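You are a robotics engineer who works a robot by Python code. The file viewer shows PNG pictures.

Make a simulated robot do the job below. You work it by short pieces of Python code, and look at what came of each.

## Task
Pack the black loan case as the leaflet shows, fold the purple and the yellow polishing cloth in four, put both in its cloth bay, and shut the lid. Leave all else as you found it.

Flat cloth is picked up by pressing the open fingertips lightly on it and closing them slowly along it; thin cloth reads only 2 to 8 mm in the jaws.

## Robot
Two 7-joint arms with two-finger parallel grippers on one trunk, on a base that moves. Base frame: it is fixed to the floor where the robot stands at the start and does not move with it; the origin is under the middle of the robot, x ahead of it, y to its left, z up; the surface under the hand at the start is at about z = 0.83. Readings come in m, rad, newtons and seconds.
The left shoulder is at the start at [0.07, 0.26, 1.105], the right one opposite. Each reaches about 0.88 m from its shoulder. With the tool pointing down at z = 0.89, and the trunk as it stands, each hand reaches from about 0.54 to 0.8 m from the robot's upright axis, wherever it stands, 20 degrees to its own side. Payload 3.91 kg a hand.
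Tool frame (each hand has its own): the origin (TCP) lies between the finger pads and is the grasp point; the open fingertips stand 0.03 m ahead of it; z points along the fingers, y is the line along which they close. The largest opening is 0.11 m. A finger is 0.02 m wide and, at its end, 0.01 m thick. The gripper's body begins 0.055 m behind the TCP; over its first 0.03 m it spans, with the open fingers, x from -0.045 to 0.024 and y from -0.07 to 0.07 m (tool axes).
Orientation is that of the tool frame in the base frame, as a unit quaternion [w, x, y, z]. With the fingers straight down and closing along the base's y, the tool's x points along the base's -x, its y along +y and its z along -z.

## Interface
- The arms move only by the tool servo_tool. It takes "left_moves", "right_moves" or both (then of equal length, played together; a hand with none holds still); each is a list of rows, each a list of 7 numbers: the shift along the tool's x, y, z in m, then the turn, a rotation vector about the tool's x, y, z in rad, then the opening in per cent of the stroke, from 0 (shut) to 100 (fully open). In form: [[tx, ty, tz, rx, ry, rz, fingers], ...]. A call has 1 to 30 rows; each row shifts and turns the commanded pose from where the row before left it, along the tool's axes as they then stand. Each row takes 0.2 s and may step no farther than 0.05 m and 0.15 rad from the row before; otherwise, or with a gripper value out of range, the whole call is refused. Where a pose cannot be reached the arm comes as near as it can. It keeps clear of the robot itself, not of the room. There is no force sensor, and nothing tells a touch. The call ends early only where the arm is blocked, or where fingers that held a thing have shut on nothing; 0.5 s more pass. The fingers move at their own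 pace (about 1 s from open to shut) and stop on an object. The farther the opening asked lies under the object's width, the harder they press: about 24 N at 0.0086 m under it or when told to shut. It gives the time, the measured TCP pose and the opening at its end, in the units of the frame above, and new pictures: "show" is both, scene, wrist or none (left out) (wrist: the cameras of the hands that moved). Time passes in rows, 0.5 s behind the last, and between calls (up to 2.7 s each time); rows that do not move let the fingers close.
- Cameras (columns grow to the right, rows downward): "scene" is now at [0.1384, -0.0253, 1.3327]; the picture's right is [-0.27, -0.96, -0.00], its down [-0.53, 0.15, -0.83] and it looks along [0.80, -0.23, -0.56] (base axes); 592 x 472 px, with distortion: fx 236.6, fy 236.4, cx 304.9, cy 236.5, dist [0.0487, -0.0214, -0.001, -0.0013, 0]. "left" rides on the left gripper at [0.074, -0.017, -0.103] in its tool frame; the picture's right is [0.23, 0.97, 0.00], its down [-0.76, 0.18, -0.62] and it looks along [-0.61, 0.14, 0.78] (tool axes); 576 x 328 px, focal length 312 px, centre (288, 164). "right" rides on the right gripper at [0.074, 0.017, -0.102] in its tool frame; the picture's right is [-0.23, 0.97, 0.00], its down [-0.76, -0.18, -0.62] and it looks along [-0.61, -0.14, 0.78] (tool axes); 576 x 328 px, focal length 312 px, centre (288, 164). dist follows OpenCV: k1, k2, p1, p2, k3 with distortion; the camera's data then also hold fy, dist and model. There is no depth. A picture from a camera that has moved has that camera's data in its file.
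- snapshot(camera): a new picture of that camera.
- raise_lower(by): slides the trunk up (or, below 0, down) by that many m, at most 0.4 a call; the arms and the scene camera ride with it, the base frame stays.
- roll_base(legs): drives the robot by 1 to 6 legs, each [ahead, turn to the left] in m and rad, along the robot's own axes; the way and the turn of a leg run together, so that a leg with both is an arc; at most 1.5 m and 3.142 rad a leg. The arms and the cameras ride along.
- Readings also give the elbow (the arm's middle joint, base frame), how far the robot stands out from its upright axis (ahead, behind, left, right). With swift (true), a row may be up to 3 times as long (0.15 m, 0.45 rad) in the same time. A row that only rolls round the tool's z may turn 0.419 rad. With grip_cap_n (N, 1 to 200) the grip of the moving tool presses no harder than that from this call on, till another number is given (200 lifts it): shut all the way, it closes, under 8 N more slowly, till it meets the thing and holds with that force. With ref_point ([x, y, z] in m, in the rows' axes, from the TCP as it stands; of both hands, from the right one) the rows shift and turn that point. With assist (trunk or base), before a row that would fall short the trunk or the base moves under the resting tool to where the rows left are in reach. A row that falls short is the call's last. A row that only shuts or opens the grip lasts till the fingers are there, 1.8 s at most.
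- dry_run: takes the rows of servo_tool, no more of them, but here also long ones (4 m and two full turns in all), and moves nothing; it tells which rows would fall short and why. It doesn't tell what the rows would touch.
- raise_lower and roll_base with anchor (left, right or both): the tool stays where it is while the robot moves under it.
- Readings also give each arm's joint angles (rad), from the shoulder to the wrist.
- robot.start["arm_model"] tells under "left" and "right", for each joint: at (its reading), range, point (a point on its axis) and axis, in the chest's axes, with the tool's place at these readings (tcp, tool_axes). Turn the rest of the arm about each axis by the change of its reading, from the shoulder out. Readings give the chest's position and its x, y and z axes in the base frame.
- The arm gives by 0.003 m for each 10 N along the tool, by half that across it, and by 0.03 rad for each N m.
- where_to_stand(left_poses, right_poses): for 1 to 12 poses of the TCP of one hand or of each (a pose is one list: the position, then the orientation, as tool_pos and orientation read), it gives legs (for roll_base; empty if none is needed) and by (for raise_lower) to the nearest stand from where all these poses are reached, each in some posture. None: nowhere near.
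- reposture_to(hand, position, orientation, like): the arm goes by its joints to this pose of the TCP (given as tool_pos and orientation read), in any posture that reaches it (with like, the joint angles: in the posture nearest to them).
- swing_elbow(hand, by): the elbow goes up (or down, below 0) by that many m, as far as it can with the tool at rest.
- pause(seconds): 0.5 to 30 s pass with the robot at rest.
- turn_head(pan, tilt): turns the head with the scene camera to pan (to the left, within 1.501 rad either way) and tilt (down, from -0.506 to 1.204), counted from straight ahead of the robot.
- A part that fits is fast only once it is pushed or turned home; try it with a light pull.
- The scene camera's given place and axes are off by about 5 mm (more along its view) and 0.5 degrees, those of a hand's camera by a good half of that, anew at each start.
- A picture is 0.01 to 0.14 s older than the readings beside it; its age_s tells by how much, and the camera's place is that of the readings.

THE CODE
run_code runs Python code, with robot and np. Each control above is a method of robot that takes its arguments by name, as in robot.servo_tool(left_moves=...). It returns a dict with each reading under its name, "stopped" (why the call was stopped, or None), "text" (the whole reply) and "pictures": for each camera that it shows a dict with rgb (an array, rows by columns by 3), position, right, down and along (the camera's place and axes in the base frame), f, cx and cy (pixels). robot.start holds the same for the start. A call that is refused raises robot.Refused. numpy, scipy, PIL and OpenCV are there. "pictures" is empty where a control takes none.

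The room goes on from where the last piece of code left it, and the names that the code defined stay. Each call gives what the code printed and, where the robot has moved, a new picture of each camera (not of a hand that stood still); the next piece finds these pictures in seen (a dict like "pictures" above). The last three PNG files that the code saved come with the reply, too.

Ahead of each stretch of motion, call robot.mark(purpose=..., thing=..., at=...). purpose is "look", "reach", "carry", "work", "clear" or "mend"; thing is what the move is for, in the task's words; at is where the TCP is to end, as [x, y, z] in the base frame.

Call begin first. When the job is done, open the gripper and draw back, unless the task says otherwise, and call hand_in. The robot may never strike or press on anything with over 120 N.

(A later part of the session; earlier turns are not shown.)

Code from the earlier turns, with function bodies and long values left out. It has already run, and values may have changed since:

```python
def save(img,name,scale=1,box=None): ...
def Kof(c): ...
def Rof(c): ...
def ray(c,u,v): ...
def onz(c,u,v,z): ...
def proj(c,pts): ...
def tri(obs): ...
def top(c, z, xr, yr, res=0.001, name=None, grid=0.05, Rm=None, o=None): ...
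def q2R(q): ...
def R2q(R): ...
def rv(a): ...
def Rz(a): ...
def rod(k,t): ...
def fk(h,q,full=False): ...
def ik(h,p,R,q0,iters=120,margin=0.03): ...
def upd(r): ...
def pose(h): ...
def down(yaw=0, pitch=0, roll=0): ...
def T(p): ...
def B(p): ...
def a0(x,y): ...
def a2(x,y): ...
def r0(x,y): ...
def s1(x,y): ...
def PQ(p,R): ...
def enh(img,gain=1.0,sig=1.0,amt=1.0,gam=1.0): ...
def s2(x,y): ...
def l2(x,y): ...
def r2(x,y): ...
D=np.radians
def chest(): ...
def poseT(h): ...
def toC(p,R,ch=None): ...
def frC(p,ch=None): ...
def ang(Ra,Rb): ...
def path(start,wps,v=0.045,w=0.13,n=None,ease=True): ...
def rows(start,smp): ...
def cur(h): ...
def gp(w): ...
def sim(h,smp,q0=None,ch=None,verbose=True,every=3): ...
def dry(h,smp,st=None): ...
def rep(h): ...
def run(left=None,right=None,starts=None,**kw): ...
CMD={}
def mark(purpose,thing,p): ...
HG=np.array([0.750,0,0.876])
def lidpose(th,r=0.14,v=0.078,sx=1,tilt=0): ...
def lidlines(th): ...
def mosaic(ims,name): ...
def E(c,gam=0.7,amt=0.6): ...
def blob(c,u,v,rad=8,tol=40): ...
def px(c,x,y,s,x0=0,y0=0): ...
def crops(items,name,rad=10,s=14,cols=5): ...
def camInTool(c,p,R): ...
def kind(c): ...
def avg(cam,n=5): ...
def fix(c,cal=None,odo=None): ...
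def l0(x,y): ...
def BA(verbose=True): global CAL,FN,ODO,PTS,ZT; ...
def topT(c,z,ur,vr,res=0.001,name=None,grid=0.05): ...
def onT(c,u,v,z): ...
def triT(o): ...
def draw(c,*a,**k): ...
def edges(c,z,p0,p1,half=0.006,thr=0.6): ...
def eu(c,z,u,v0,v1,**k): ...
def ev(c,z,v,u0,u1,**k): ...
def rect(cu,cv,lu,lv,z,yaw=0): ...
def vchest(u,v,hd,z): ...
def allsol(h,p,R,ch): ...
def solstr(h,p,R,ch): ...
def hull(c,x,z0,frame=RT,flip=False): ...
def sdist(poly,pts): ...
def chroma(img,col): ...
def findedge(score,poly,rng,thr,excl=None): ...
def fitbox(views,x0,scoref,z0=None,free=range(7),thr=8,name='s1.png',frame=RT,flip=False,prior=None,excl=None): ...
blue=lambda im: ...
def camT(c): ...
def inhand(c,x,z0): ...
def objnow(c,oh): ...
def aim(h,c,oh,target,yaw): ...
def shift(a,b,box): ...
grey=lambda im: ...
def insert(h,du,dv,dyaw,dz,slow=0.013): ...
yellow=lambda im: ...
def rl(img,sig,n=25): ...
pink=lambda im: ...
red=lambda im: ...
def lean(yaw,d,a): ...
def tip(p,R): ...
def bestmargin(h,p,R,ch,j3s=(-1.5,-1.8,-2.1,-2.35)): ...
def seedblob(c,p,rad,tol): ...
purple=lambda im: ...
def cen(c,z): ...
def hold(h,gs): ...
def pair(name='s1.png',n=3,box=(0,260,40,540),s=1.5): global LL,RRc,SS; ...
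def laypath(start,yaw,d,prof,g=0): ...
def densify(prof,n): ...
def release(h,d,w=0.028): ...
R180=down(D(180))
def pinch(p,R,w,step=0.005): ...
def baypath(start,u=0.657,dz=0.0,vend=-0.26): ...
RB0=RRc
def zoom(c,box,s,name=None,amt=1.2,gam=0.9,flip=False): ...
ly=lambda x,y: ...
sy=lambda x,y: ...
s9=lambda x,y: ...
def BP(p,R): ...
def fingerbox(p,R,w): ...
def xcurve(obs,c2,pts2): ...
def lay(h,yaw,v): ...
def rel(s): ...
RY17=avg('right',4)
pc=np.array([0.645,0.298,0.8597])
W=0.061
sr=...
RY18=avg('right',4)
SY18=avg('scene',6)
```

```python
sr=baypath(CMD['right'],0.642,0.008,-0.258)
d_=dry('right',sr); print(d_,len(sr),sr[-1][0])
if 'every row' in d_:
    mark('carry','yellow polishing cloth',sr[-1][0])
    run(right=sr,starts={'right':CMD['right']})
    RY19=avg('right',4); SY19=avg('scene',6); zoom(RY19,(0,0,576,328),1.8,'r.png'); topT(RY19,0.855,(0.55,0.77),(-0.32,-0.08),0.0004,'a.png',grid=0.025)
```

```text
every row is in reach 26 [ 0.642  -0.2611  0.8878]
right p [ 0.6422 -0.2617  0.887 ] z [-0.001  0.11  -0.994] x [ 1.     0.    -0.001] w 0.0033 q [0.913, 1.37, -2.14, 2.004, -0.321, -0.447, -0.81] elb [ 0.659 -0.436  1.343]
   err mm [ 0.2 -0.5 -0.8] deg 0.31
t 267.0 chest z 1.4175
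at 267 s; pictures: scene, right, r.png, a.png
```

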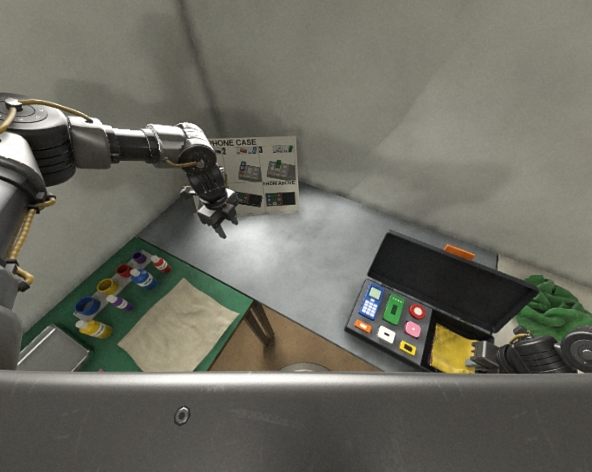

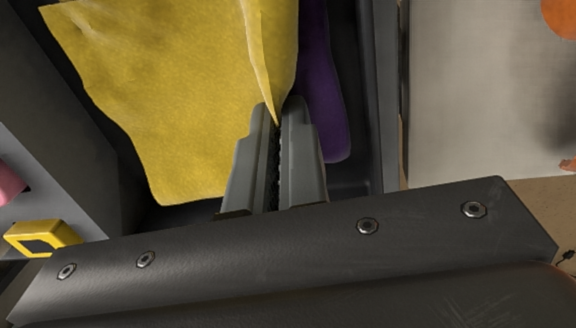

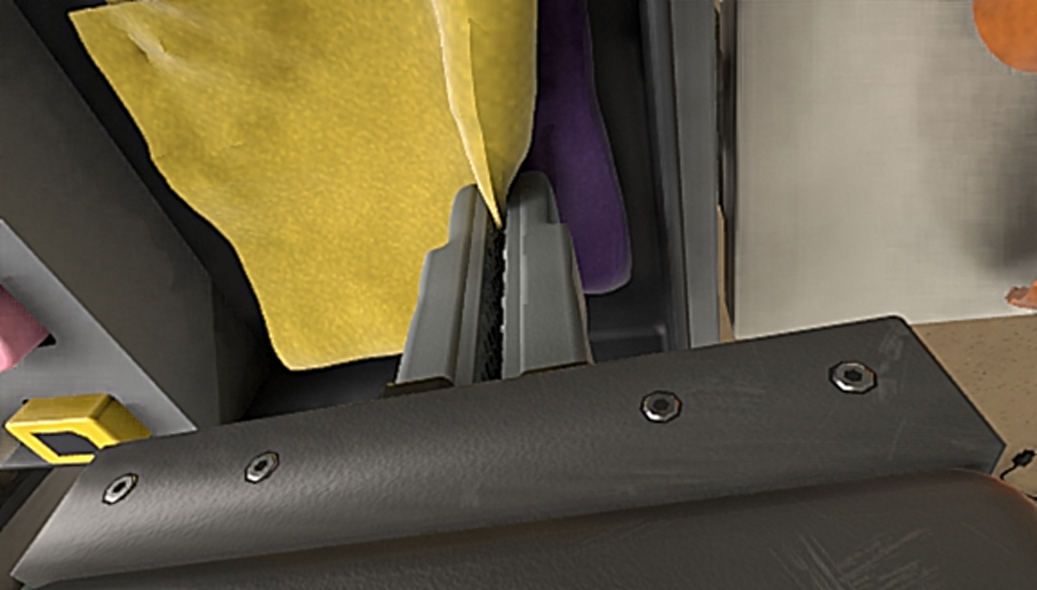

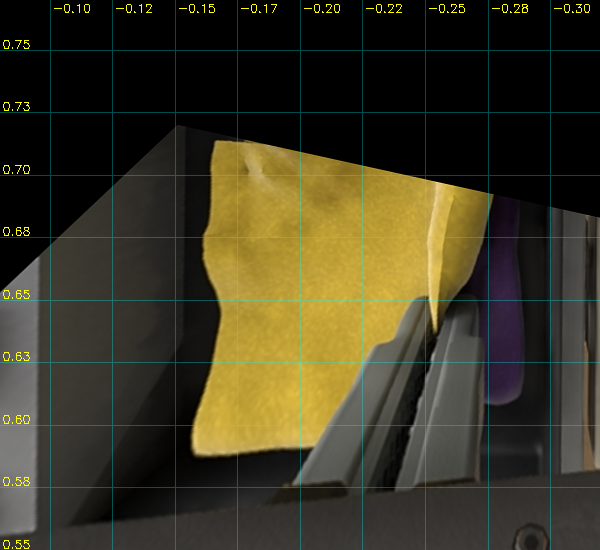

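```python
p,R,_=CMD['right']
mark('clear','yellow polishing cloth',[0.64,-0.20,0.99])
sr=[(p,R,gp(0.014)),(p+[0,-0.002,0.002],R,gp(0.024)),(p+[0,-0.005,0.008],R,gp(0.026)),(p+[0,-0.008,0.02],R,gp(0.028)),(p+[0,-0.008,0.04],R,gp(0.034))]
sr+=path(sr[-1],[(np.array([0.64,-0.20,0.99]),R180,gp(0.085))],n=5)
print(dry('right',sr))
run(right=sr,starts={'right':CMD['right']})
RY20=avg('right',5); SY20=avg('scene',6); zoom(RY20,(100,0,460,220),3,'r.png',gam=0.7); zoom(SY20,(410,300,510,385),9,'s.png',gam=0.7)
```

```text
every row is in reach
right p [ 0.6404 -0.2009  0.9895] z [-0.003  0.001 -1.   ] x [ 1.    -0.001 -0.003] w 0.0855 q [1.197, 1.311, -2.023, 2.368, -1.0, -0.621, -0.204] elb [ 0.692 -0.411  1.363]
   err mm [ 0.4 -0.9 -0.5] deg 0.17
t 269.8 chest z 1.4202
at 270 s; pictures: scene, right, r.png, s.png
```

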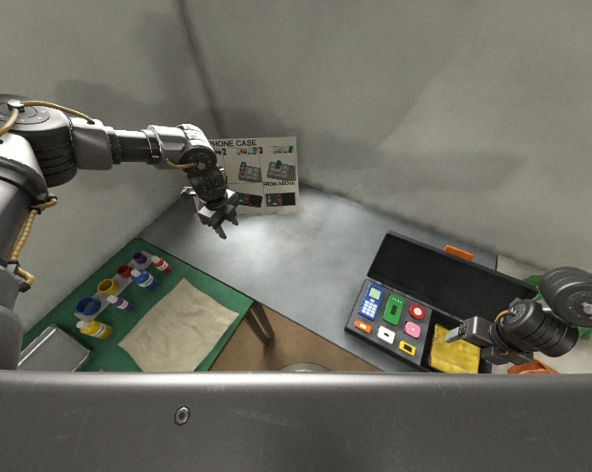

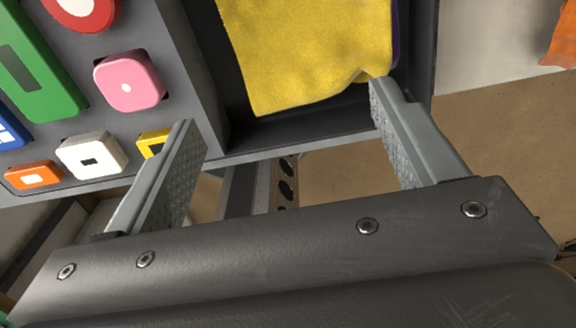

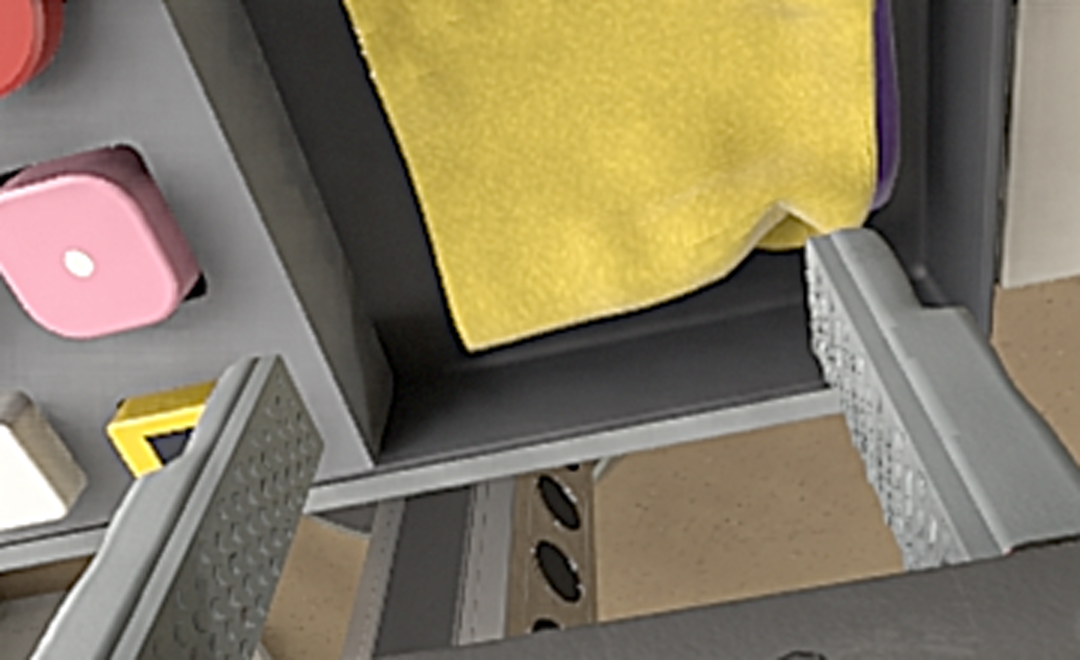

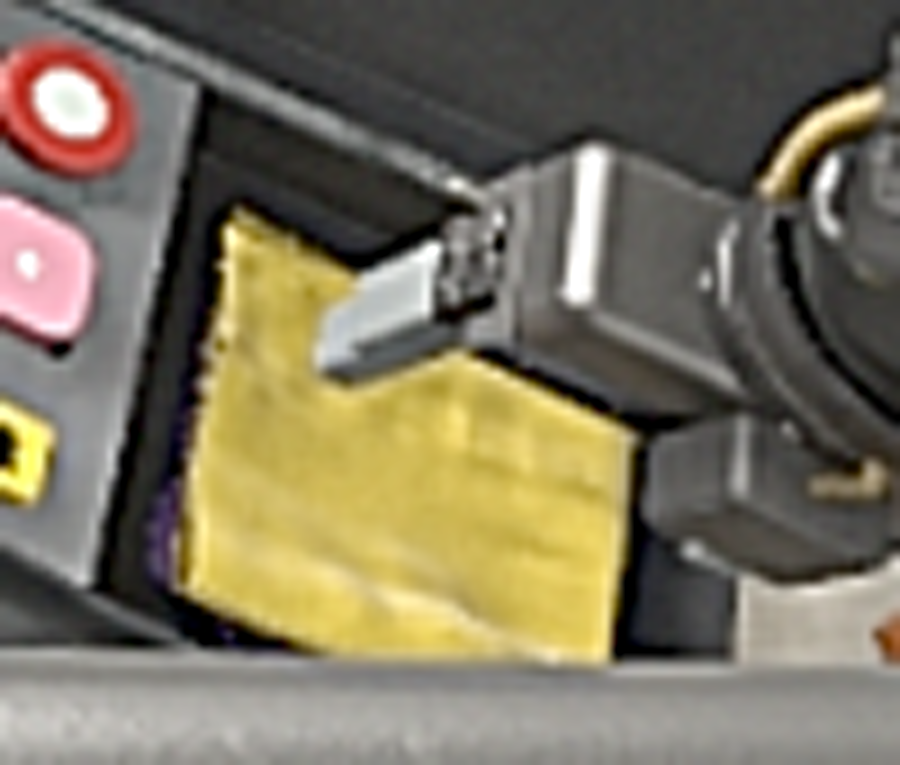

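```python
def erN(th): return np.array([-np.cos(th),0,np.sin(th)]),np.array([np.sin(th),0,np.cos(th)])
def tabpt(th,r=0.197,d=0.02,v=-0.11):
    er,n=erN(th); return np.array([HG[0],v,HG[2]])+r*er+d*n
print(HG,tabpt(D(115)),tabpt(0))
def tabpose(thd,a0=15,a1=0,**k):
    a=a1+(a0-a1)*thd/115
    R=lean(D(180),0,D(a)); return tabpt(D(thd),**k)-0.022*R[:,2],R
for a0,a1 in ((15,0),(15,10),(0,-10)):
    w=[(np.array([0.72,-0.11,1.11]),R180,70)]+[(*tabpose(t,a0,a1),70) for t in range(115,-1,-5)]
    print(a0,a1,dry('right',w))
zoom(SY20,(430,232,490,272),14,'s.png')
```

```text
[0.75  0.    0.876] [ 0.8514 -0.11    1.0461] [ 0.553 -0.11   0.896]
15 0 right hand would fall short: row 16, 17, 18, 19 (row 16: joint 3, 4 at its end (1 is at the shoulder); short by 0.006 m and 0.0 rad; another posture of the arm reaches the last pose; with assist the robot looks for a place from which the rows are in reach)
15 10 every row is in reach
0 -10 right hand would fall short: row 12, 13, 14, 15, 16, 17, 18, 19, 20, 21, 22, 23, 24 (row 12: joint 3, 4 at its end (1 is at the shoulder); short by 0.007 m and 0.0 rad; another posture of the arm reaches the last pose; with assist the robot looks for a place from which the rows are in reach)
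at 270 s; pictures: scene, s.png
```

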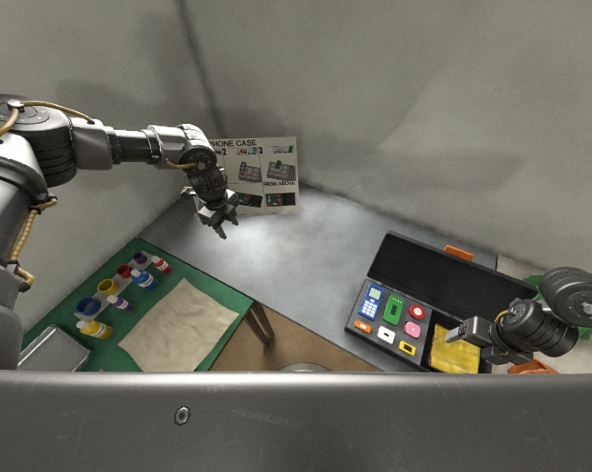

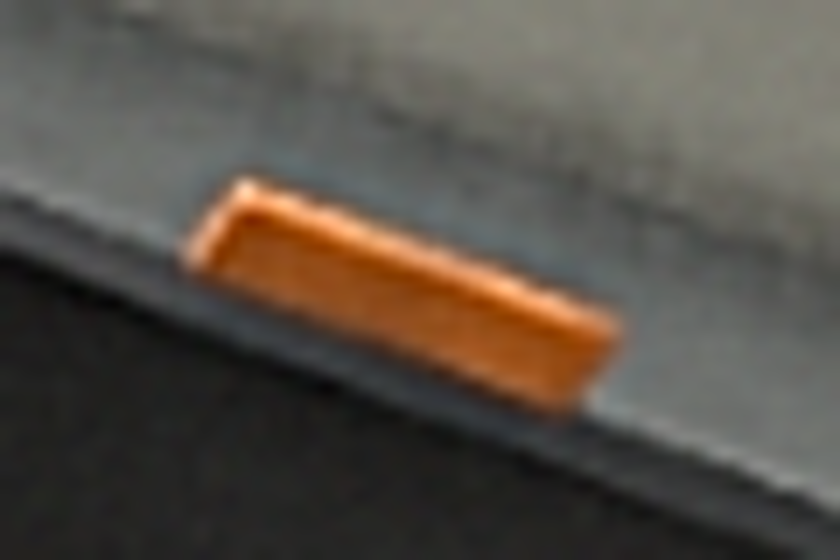

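```python
pT,RT_=tabpose(115,18,13)
mark('reach','lid of the black loan case',pT)
sr=path(cur('right'),[(np.array([0.715,-0.115,1.065]),lean(D(180),0,D(6)),gp(0.098))],n=5)
run(right=sr)
RY21=avg('right',6); SY21=avg('scene',8); zoom(RY21,(0,0,576,260),2,'r.png',gam=0.7); zoom(RY21,(240,0,440,170),5.5,'r2.png',gam=0.6); zoom(SY21,(410,300,510,385),9,'s.png',gam=0.7)
```

```text
right p [ 0.715  -0.1147  1.0655] z [-0.103  0.004 -0.995] x [ 0.995 -0.002 -0.103] w 0.0962 q [1.51, 1.093, -1.892, 2.281, -1.288, -0.161, 0.059] elb [ 0.755 -0.338  1.398]
   err mm [0.  0.3 0.5] deg 0.26
t 271.3 chest z 1.4199
at 271 s; pictures: scene, right, r.png, r2.png, s.png
```

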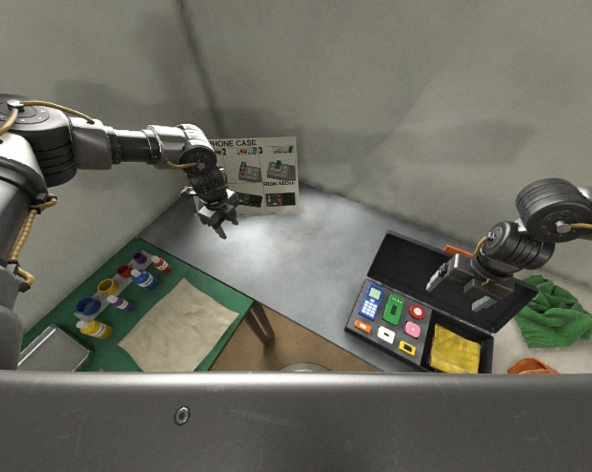

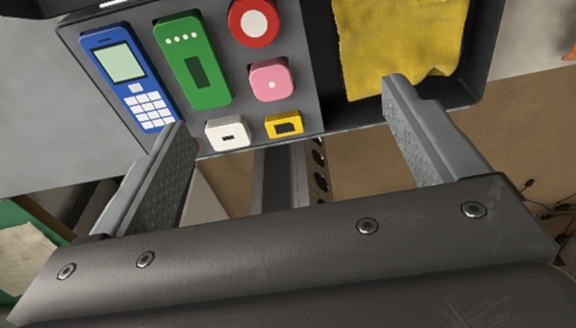

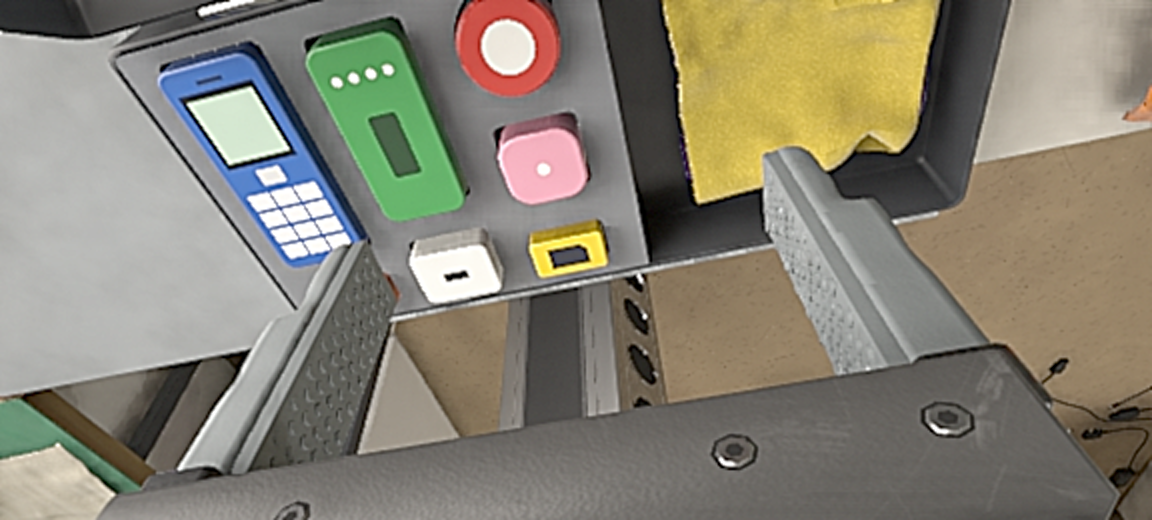

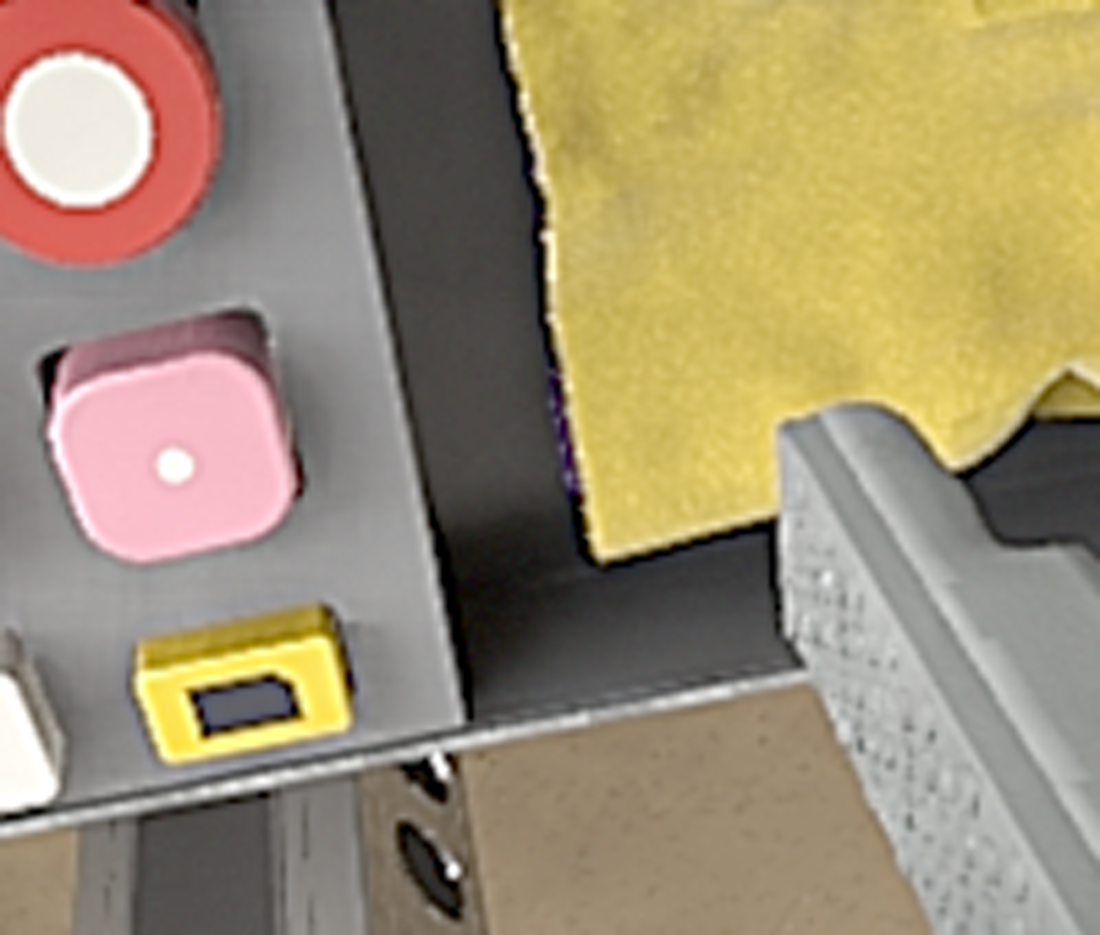

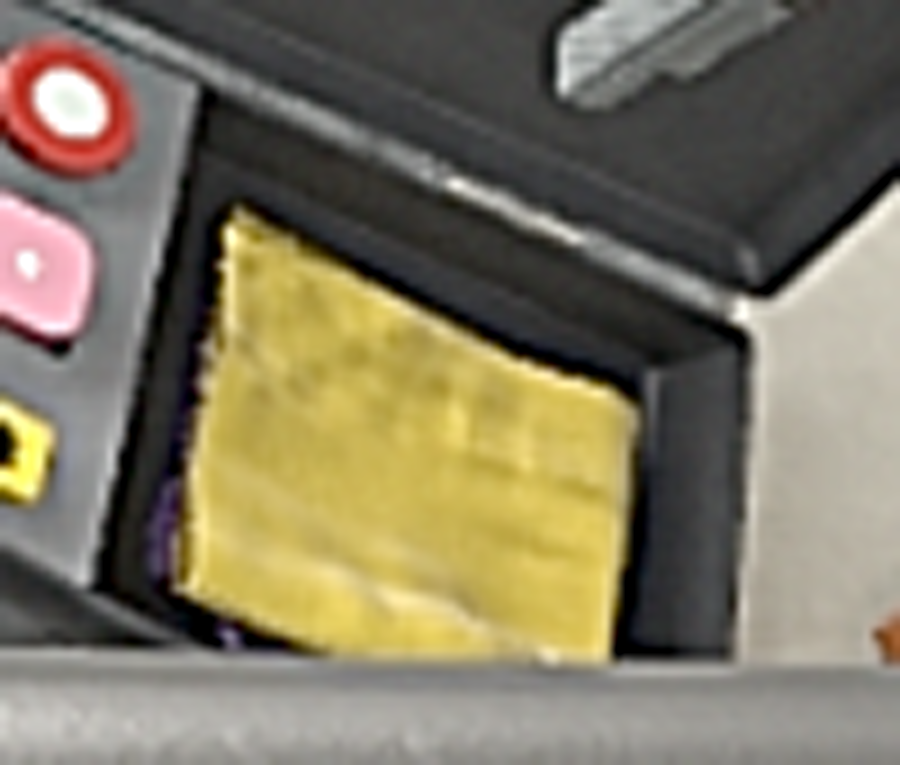

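```python
SY21=avg('scene',24)
zoom(SY21,(420,315,460,375),16,'s.png',gam=0.6,amt=0.8)
print('NL',triT([px(RY21,600,560,5.5,240,0),px(RY20,472,350,3,100,0)]))
print('notch',triT([px(RY21,1072,370,5.5,240,0),px(RY20,785,205,3,100,0)]))
print('FL',triT([px(SY21,235,210,9,410,300),px(RY19,72,12,1.8,0,0)]))
topT(SY21,0.853,(0.55,0.77),(-0.32,-0.11),0.0003,'a.png',grid=0.025)
```

```text
NL (array([ 0.5899, -0.1637,  0.8581]), [array([ 0. , -0.2]), array([-0. ,  0.2])])
notch (array([ 0.6141, -0.2547,  0.8639]), [array([ 0.3, -0.5]), array([-0.4,  0.8])])
FL (array([ 0.7157, -0.1611,  0.85  ]), [array([0. , 0.8]), array([-5.7, -4. ])])
at 271 s; pictures: s.png, a.png
```

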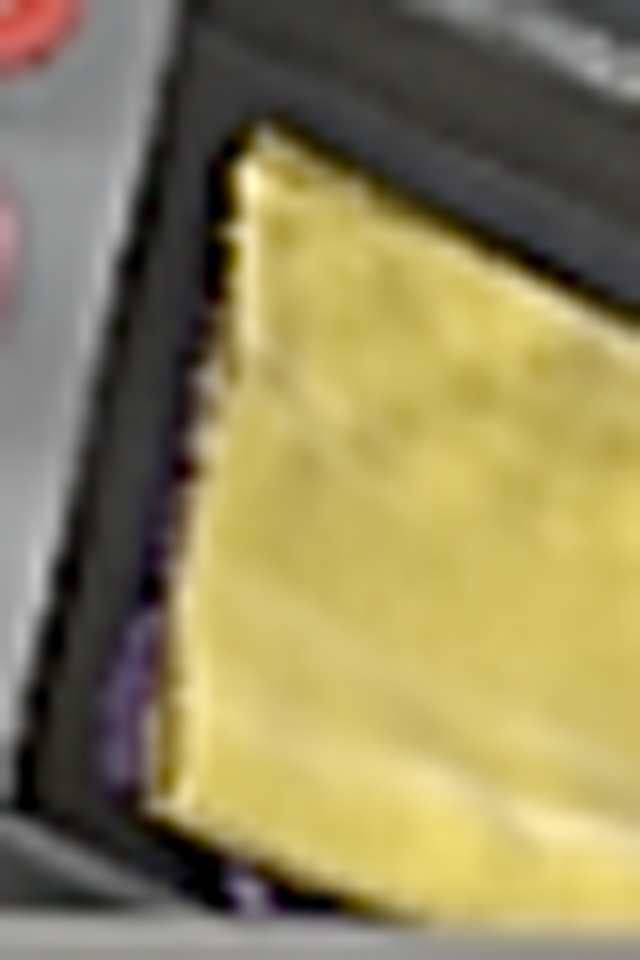

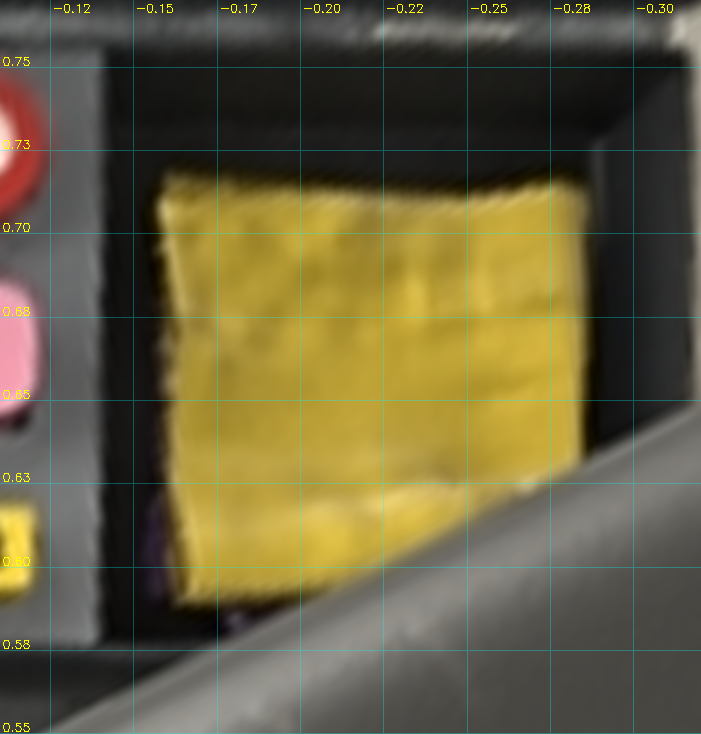

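```python
pre=pT-0.03*RT_[:,2]
sr=path(CMD['right'],[(np.array([0.80,-0.11,1.105]),lean(D(180),0,D(14)),gp(0.098)),(pre,RT_,gp(0.096))],v=0.035)
print(pre,dry('right',sr))
run(right=sr,starts={'right':CMD['right']})
RY22=avg('right',5)
def tabbox(th,r0=0.183,r1=0.205,d0=0.016,d1=0.024):
    return [[tabpt(D(th),r,d,v) for r,v in [(r0,-0.075),(r1,-0.075),(r1,-0.146),(r0,-0.146),(r0,-0.075)]] for d in (d0,d1)]
draw(RY22,tabbox(115),'r.png',3,(100,0,460,230))
```

```text
[ 0.8675 -0.11    1.0955] every row is in reach
right p [ 0.8668 -0.1097  1.0968] z [-0.307  0.002 -0.952] x [ 0.952 -0.001 -0.307] w 0.0962 q [1.737, 0.869, -2.136, 1.508, -1.285, 0.412, -0.497] elb [ 0.788 -0.266  1.446]
   err mm [-0.7  0.3  1.3] deg 0.19
t 273.0 chest z 1.419
at 273 s; pictures: scene, right, r.png
```

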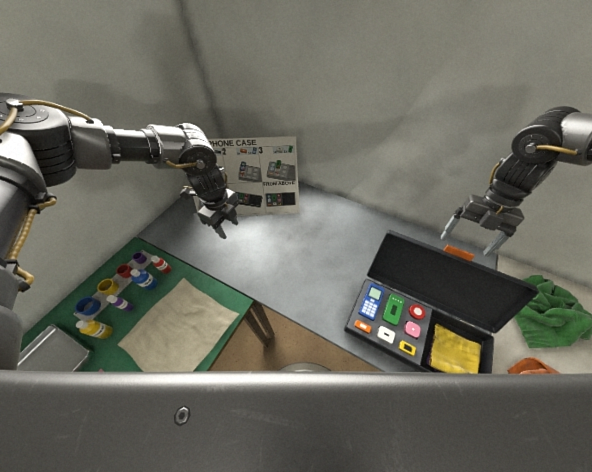

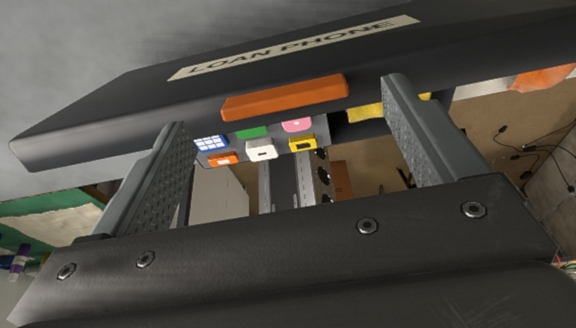

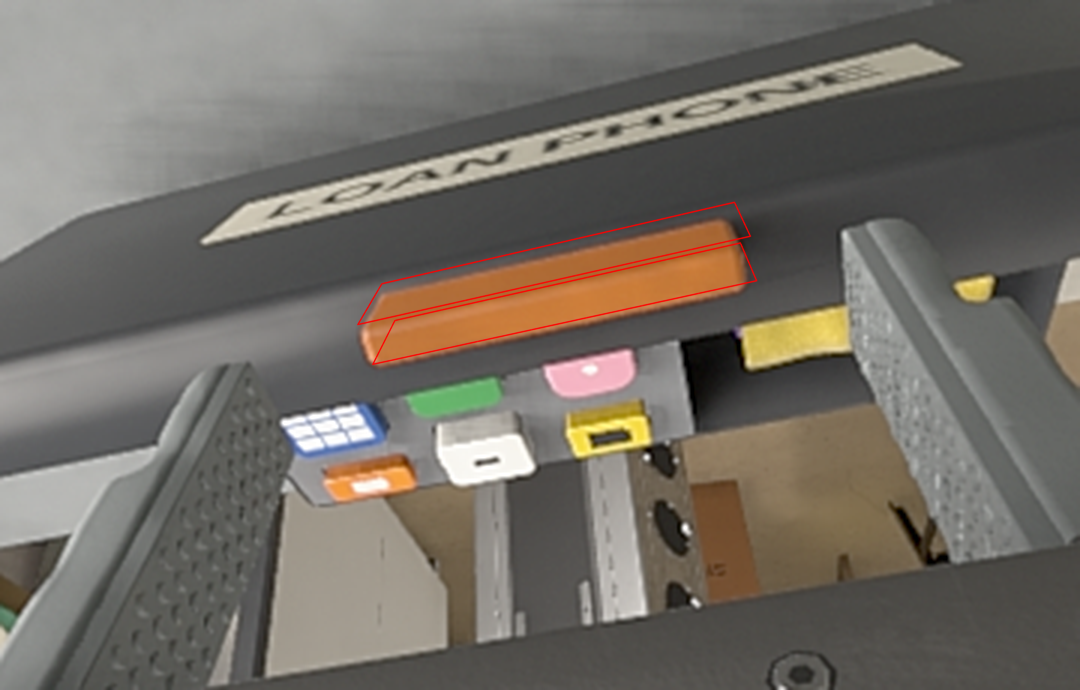

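```python
SY22=avg('scene',10)
draw(SY22,tabbox(115,d0=0.014,d1=0.022)+[[tabpt(D(115),0.183,d,v) for v in (0.08,-0.30)] for d in (0,)],'s.png',14,(430,232,490,272))
for a,b in [((365,335),(245,183)),((742,250),(622,325))]:
    X,e=triT([px(RY22,*a,3,100,0),px(SY22,*b,14,430,232)]); er,n=erN(D(115)); print(X,np.round(e,1).tolist(),(X-HG)@er,(X-HG)@n)
```

```text
[ 0.8553 -0.0761  1.0519] [[1.6, 0.1], [-0.3, -0.2]] 0.20393221482767962 0.021089962722156422
[ 0.8548 -0.1452  1.0512] [[1.4, 0.2], [-0.3, -0.1]] 0.20302961257722507 0.020953311179872994
at 273 s; pictures: s.png
```

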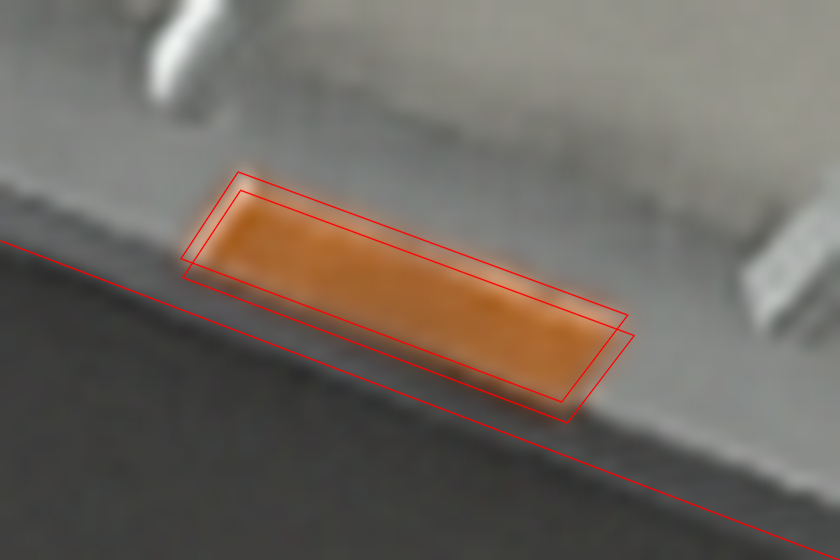

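```python
K=dict(r=0.1972,d=0.018,v=-0.1103)
pT,RT_=tabpose(115,18,14,**K)
sr=path(CMD['right'],[(pT,RT_,gp(0.084))],n=4)+[(pT,RT_,gp(0.076)),(pT,RT_,gp(0.06)),(pT,RT_,0),(pT,RT_,0)]
arc=[(*tabpose(t,18,14,**K),0) for t in [113,109,103,96,89,82,75,68,61,54,47,40,34,28,22,17,13,10]]
fin=[(*tabpose(t,18,14,**K),0) for t in [7,4.5,2.5,1,0]]
print(dry('right',sr[:4]+arc+fin)); sim('right',sr[:4]+arc+fin)
run(right=sr,starts={'right':CMD['right']},grip_cap_n=9)
zoom(avg('right',2),(100,0,460,230),3,'r.png')
```

```text
every row is in reach
0 [ 0.865 -0.11   1.091] [ 1.72  0.87 -2.14  1.5  -1.27  0.41 -0.5 ] e0.000 elb [ 0.79 -0.26  1.44]
3 [ 0.856 -0.11   1.068] [ 1.67  0.87 -2.14  1.52 -1.23  0.37 -0.48] e0.000 elb [ 0.79 -0.27  1.43]
6 [ 0.819 -0.11   1.085] [ 1.71  0.95 -2.1   1.74 -1.25  0.31 -0.34] e0.000 elb [ 0.78 -0.29  1.44]
9 [ 0.747 -0.11   1.095] [ 1.73  1.04 -2.07  2.07 -1.24  0.19 -0.11] e0.000 elb [ 0.76 -0.32  1.44]
12 [ 0.676 -0.11   1.078] [ 1.66  1.05 -2.08  2.31 -1.18  0.03  0.1 ] e0.000 elb [ 0.76 -0.33  1.42]
15 [ 0.616 -0.11   1.038] [ 1.49  1.   -2.13  2.43 -1.1  -0.22  0.22] e0.000 elb [ 0.77 -0.31  1.39]
18 [ 0.58  -0.11   0.988] [ 1.3   0.92 -2.16  2.39 -1.01 -0.43  0.21] e0.000 elb [ 0.77 -0.29  1.34]
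21 [ 0.564 -0.11   0.949] [ 1.18  0.89 -2.17  2.31 -0.93 -0.52  0.13] e0.000 elb [ 0.76 -0.28  1.3 ]
24 [ 0.559 -0.11   0.924] [ 1.11  0.87 -2.17  2.24 -0.87 -0.55  0.07] e0.000 elb [ 0.76 -0.28  1.29]
26 [ 0.558 -0.11   0.915] [ 1.09  0.86 -2.17  2.22 -0.85 -0.56  0.04] e0.000 elb [ 0.76 -0.28  1.28]
right p [ 0.856  -0.1096  1.0686] z [-0.307  0.002 -0.952] x [ 0.952 -0.001 -0.307] w 0.0699 q [1.672, 0.878, -2.128, 1.531, -1.234, 0.365, -0.473] elb [ 0.788 -0.267  1.429]
   err mm [-0.4  0.7  0.6] deg 0.19
t 276.3 chest z 1.419
at 276 s; pictures: scene, right, r.png
```

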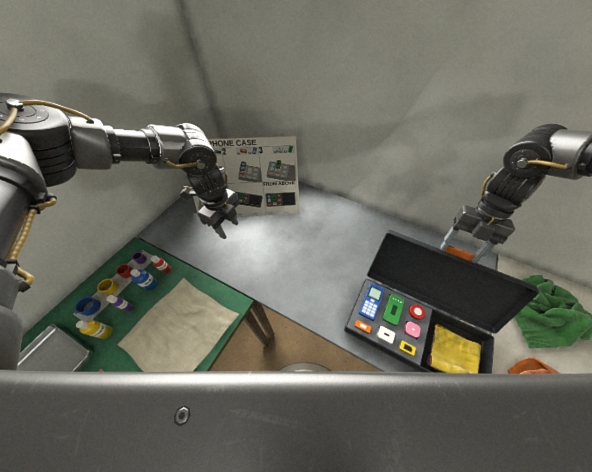

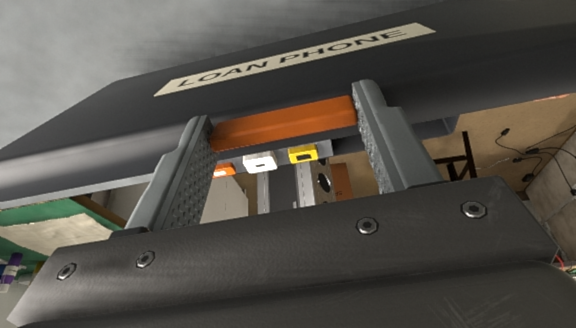

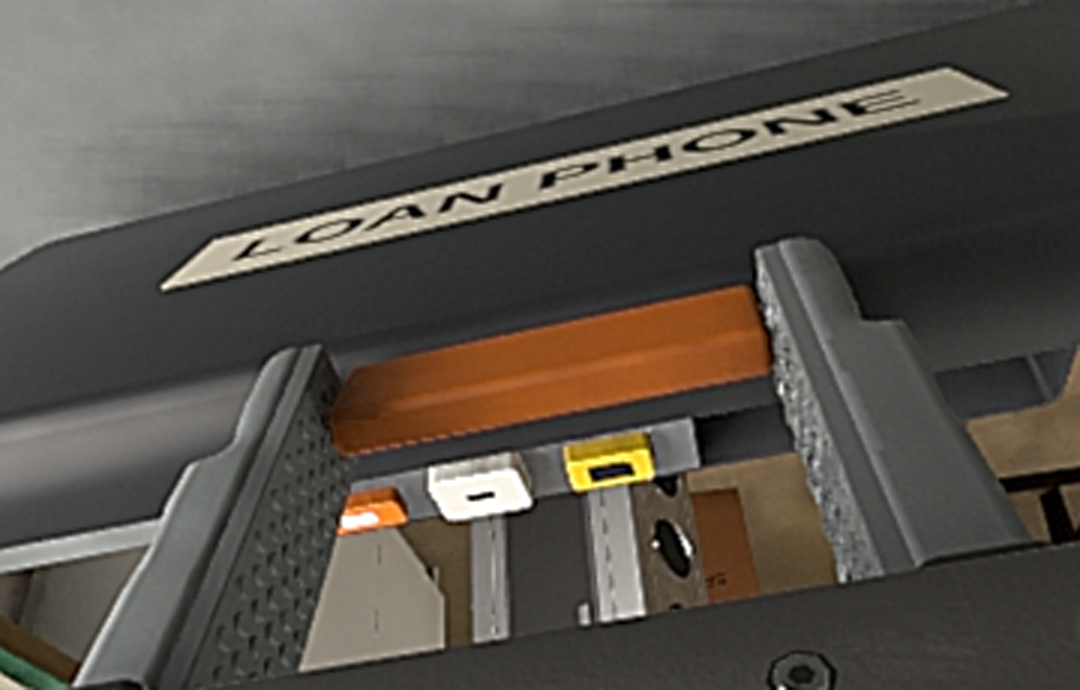

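```python
mark('work','lid of the black loan case',fin[-1][0])
run(right=arc,starts={'right':CMD['right']})
zoom(avg('right',3),(100,0,460,230),3,'r.png',gam=0.7); SY23=avg('scene',6); zoom(SY23,(330,260,520,385),6,'s.png',gam=0.6)
```

```text
right p [ 0.5639 -0.1089  0.9496] z [-0.239  0.004 -0.971] x [ 0.971 -0.004 -0.239] w 0.0699 q [1.178, 0.885, -2.178, 2.314, -0.92, -0.538, 0.138] elb [ 0.764 -0.283  1.305]
   err mm [-0.5  1.4  0.3] deg 0.59
t 280.5 chest z 1.4203
at 280 s; pictures: scene, right, r.png, s.png
```

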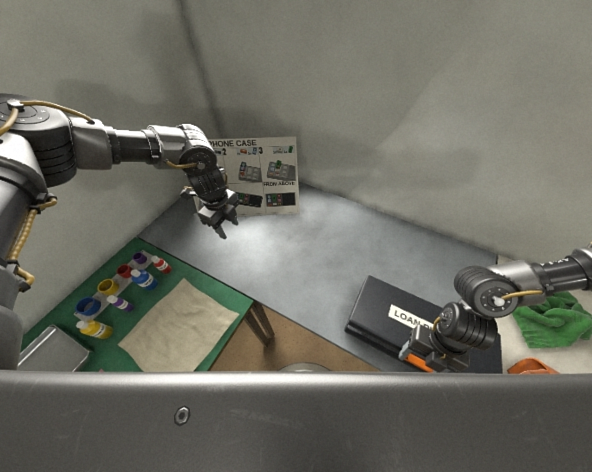

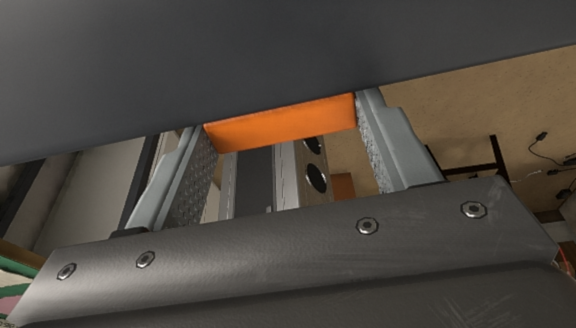

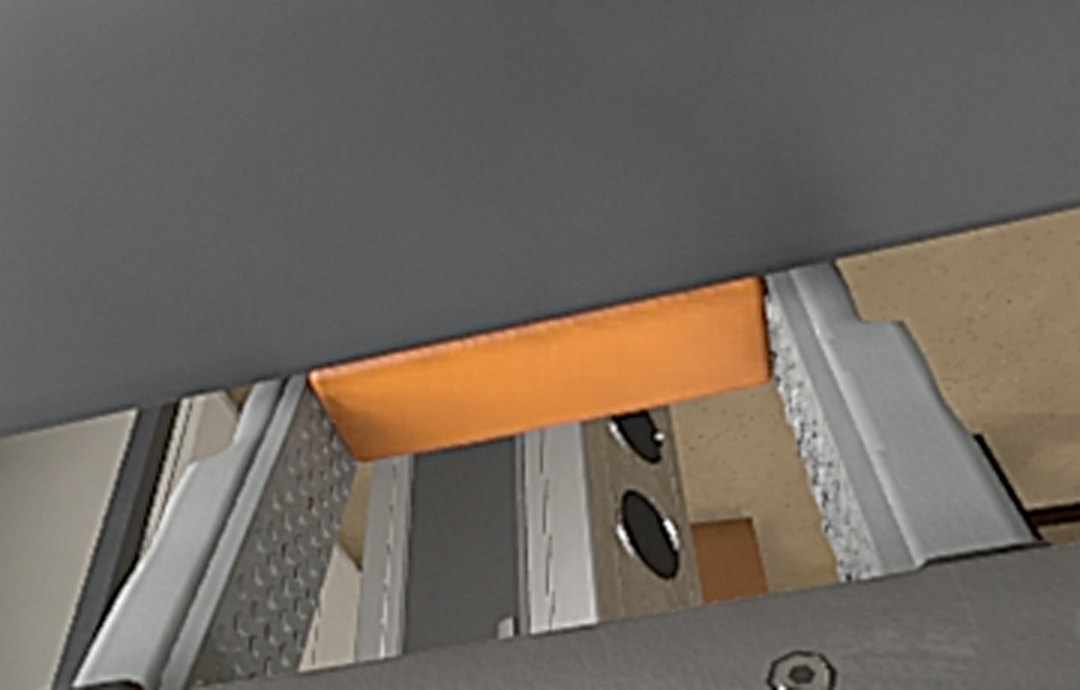

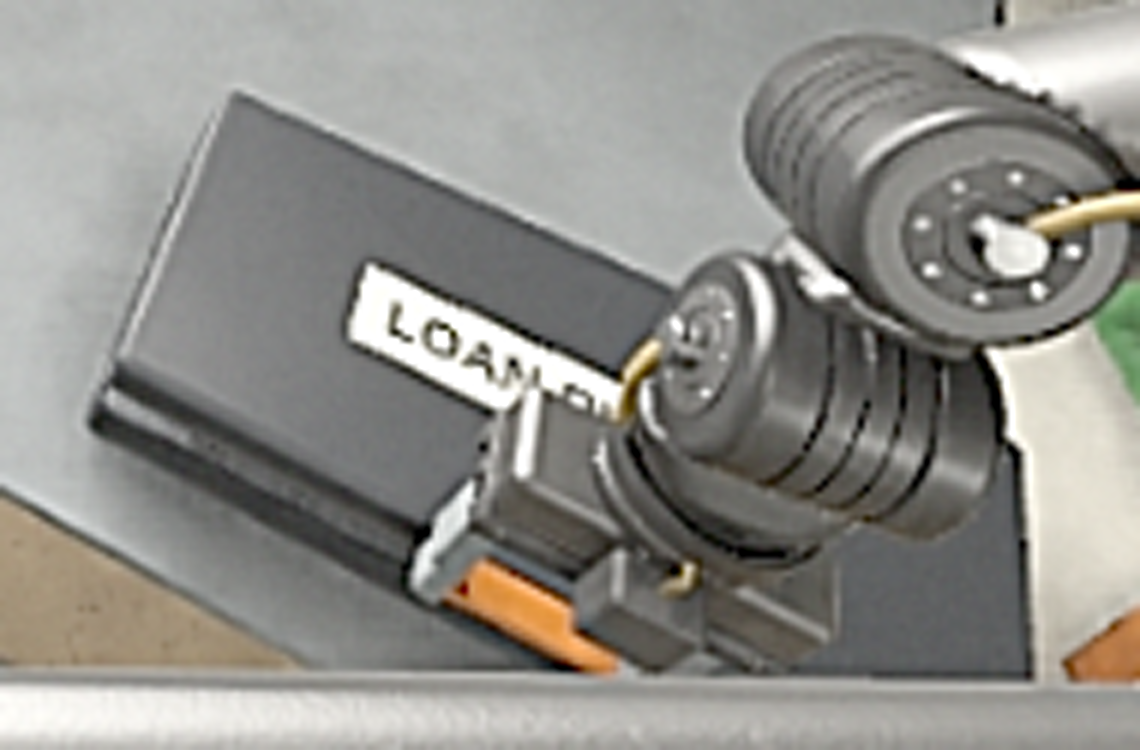

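```python
fin=[(*tabpose(t,18,14,**K),0) for t in [7.5,5,3,1.5,0.5,-0.3]]
run(right=fin,starts={'right':CMD['right']})
RY24=avg('right',3); zoom(RY24,(100,0,460,230),3,'r.png',gam=0.7); SY24=avg('scene',8); zoom(SY24,(335,290,445,380),10,'s.png',gam=0.55)
```

```text
right p [ 0.5577 -0.109   0.9182] z [-0.242  0.007 -0.97 ] x [ 0.97  -0.001 -0.242] w 0.0699 q [1.086, 0.871, -2.166, 2.224, -0.85, -0.559, 0.042] elb [ 0.755 -0.283  1.282]
   err mm [-0.3  1.3  3.9] deg 0.39
t 281.9 chest z 1.4204
at 282 s; pictures: scene, right, r.png, s.png
```

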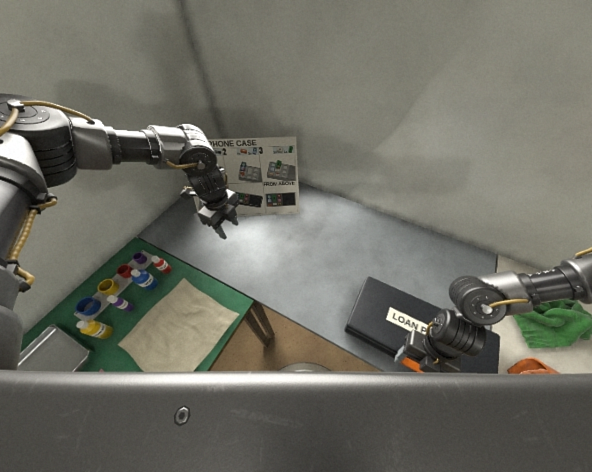

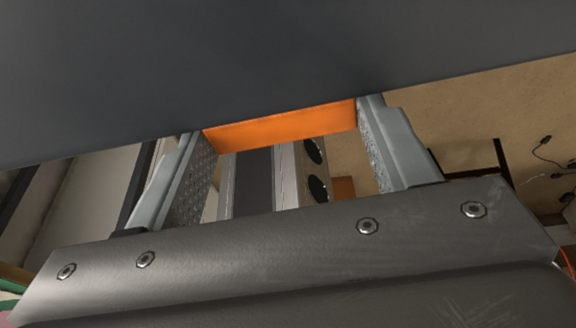

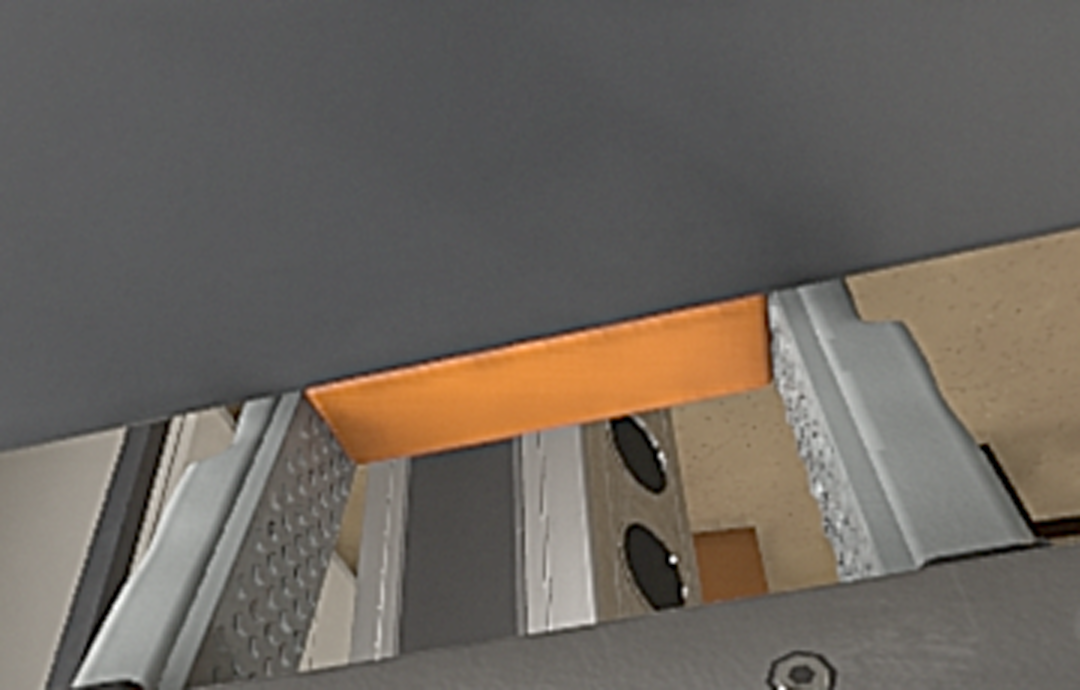

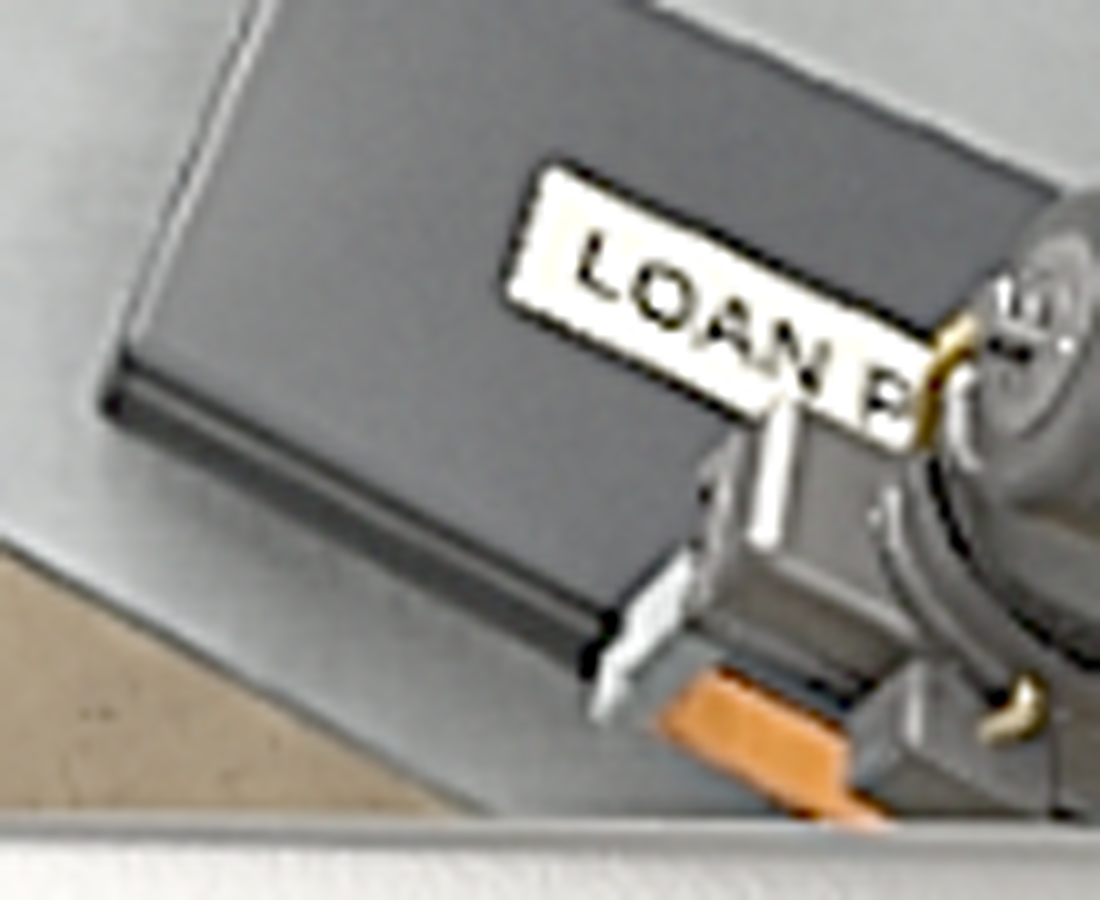

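```python
p,R,_=CMD['right']
Rp=lean(D(180),0,D(8))
pp_=np.array([0.592,-0.1103,0.934])
sr=[(p+[0,0,0.003],R,0),(p+[0,0,0.003],R,gp(0.082)),(p+[0,0,0.004],R,gp(0.084)),(p+[0.002,0,0.018],R,gp(0.084)),(p+[0.012,0,0.031],lean(D(180),0,D(12)),gp(0.08)),(pp_+[-0.003,0,0.011],lean(D(180),0,D(9)),gp(0.07)),(pp_+[0,0,0.004],Rp,gp(0.065)),(pp_,Rp,gp(0.065)),(pp_-[0,0,0.003],Rp,gp(0.065))]
d_=dry('right',sr); print(d_)
if 'every row' in d_:
    mark('work','lid of the black loan case',pp_)
    run(right=sr,starts={'right':CMD['right']})
    print(poseT('right')[0],CMD['right'][0])
```

```text
every row is in reach
right p [ 0.5921 -0.1099  0.9374] z [-0.132  0.002 -0.991] x [ 0.991 -0.    -0.132] w 0.0673 q [1.18, 0.887, -2.182, 2.274, -0.915, -0.62, 0.103] elb [ 0.764 -0.283  1.304]
   err mm [0.1 0.4 6.4] deg 0.43
t 285.2 chest z 1.4189
[ 0.5921 -0.1099  0.9374] [ 0.592  -0.1103  0.931 ]
at 285 s; pictures: scene, right
```

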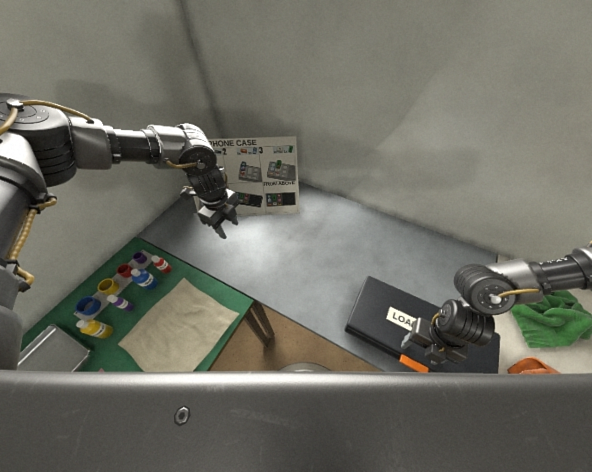

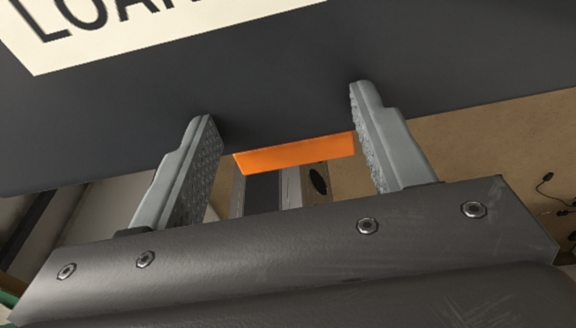

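```python
z0=poseT('right')[0][2]
sr=[(pp_-[0,0,d],Rp,gp(0.065)) for d in (0.007,0.0105)]
run(right=sr,starts={'right':CMD['right']})
print('gave mm',(z0-poseT('right')[0][2])*1000)
```

```text
right p [ 0.592  -0.1099  0.9373] z [-0.129  0.001 -0.992] x [ 0.992 -0.002 -0.129] w 0.0673 q [1.175, 0.888, -2.18, 2.267, -0.911, -0.62, 0.093] elb [ 0.762 -0.284  1.304]
   err mm [-0.   0.4 13.8] deg 0.58
t 285.9 chest z 1.42
gave mm 0.09999999999998899
at 286 s; pictures: scene
```

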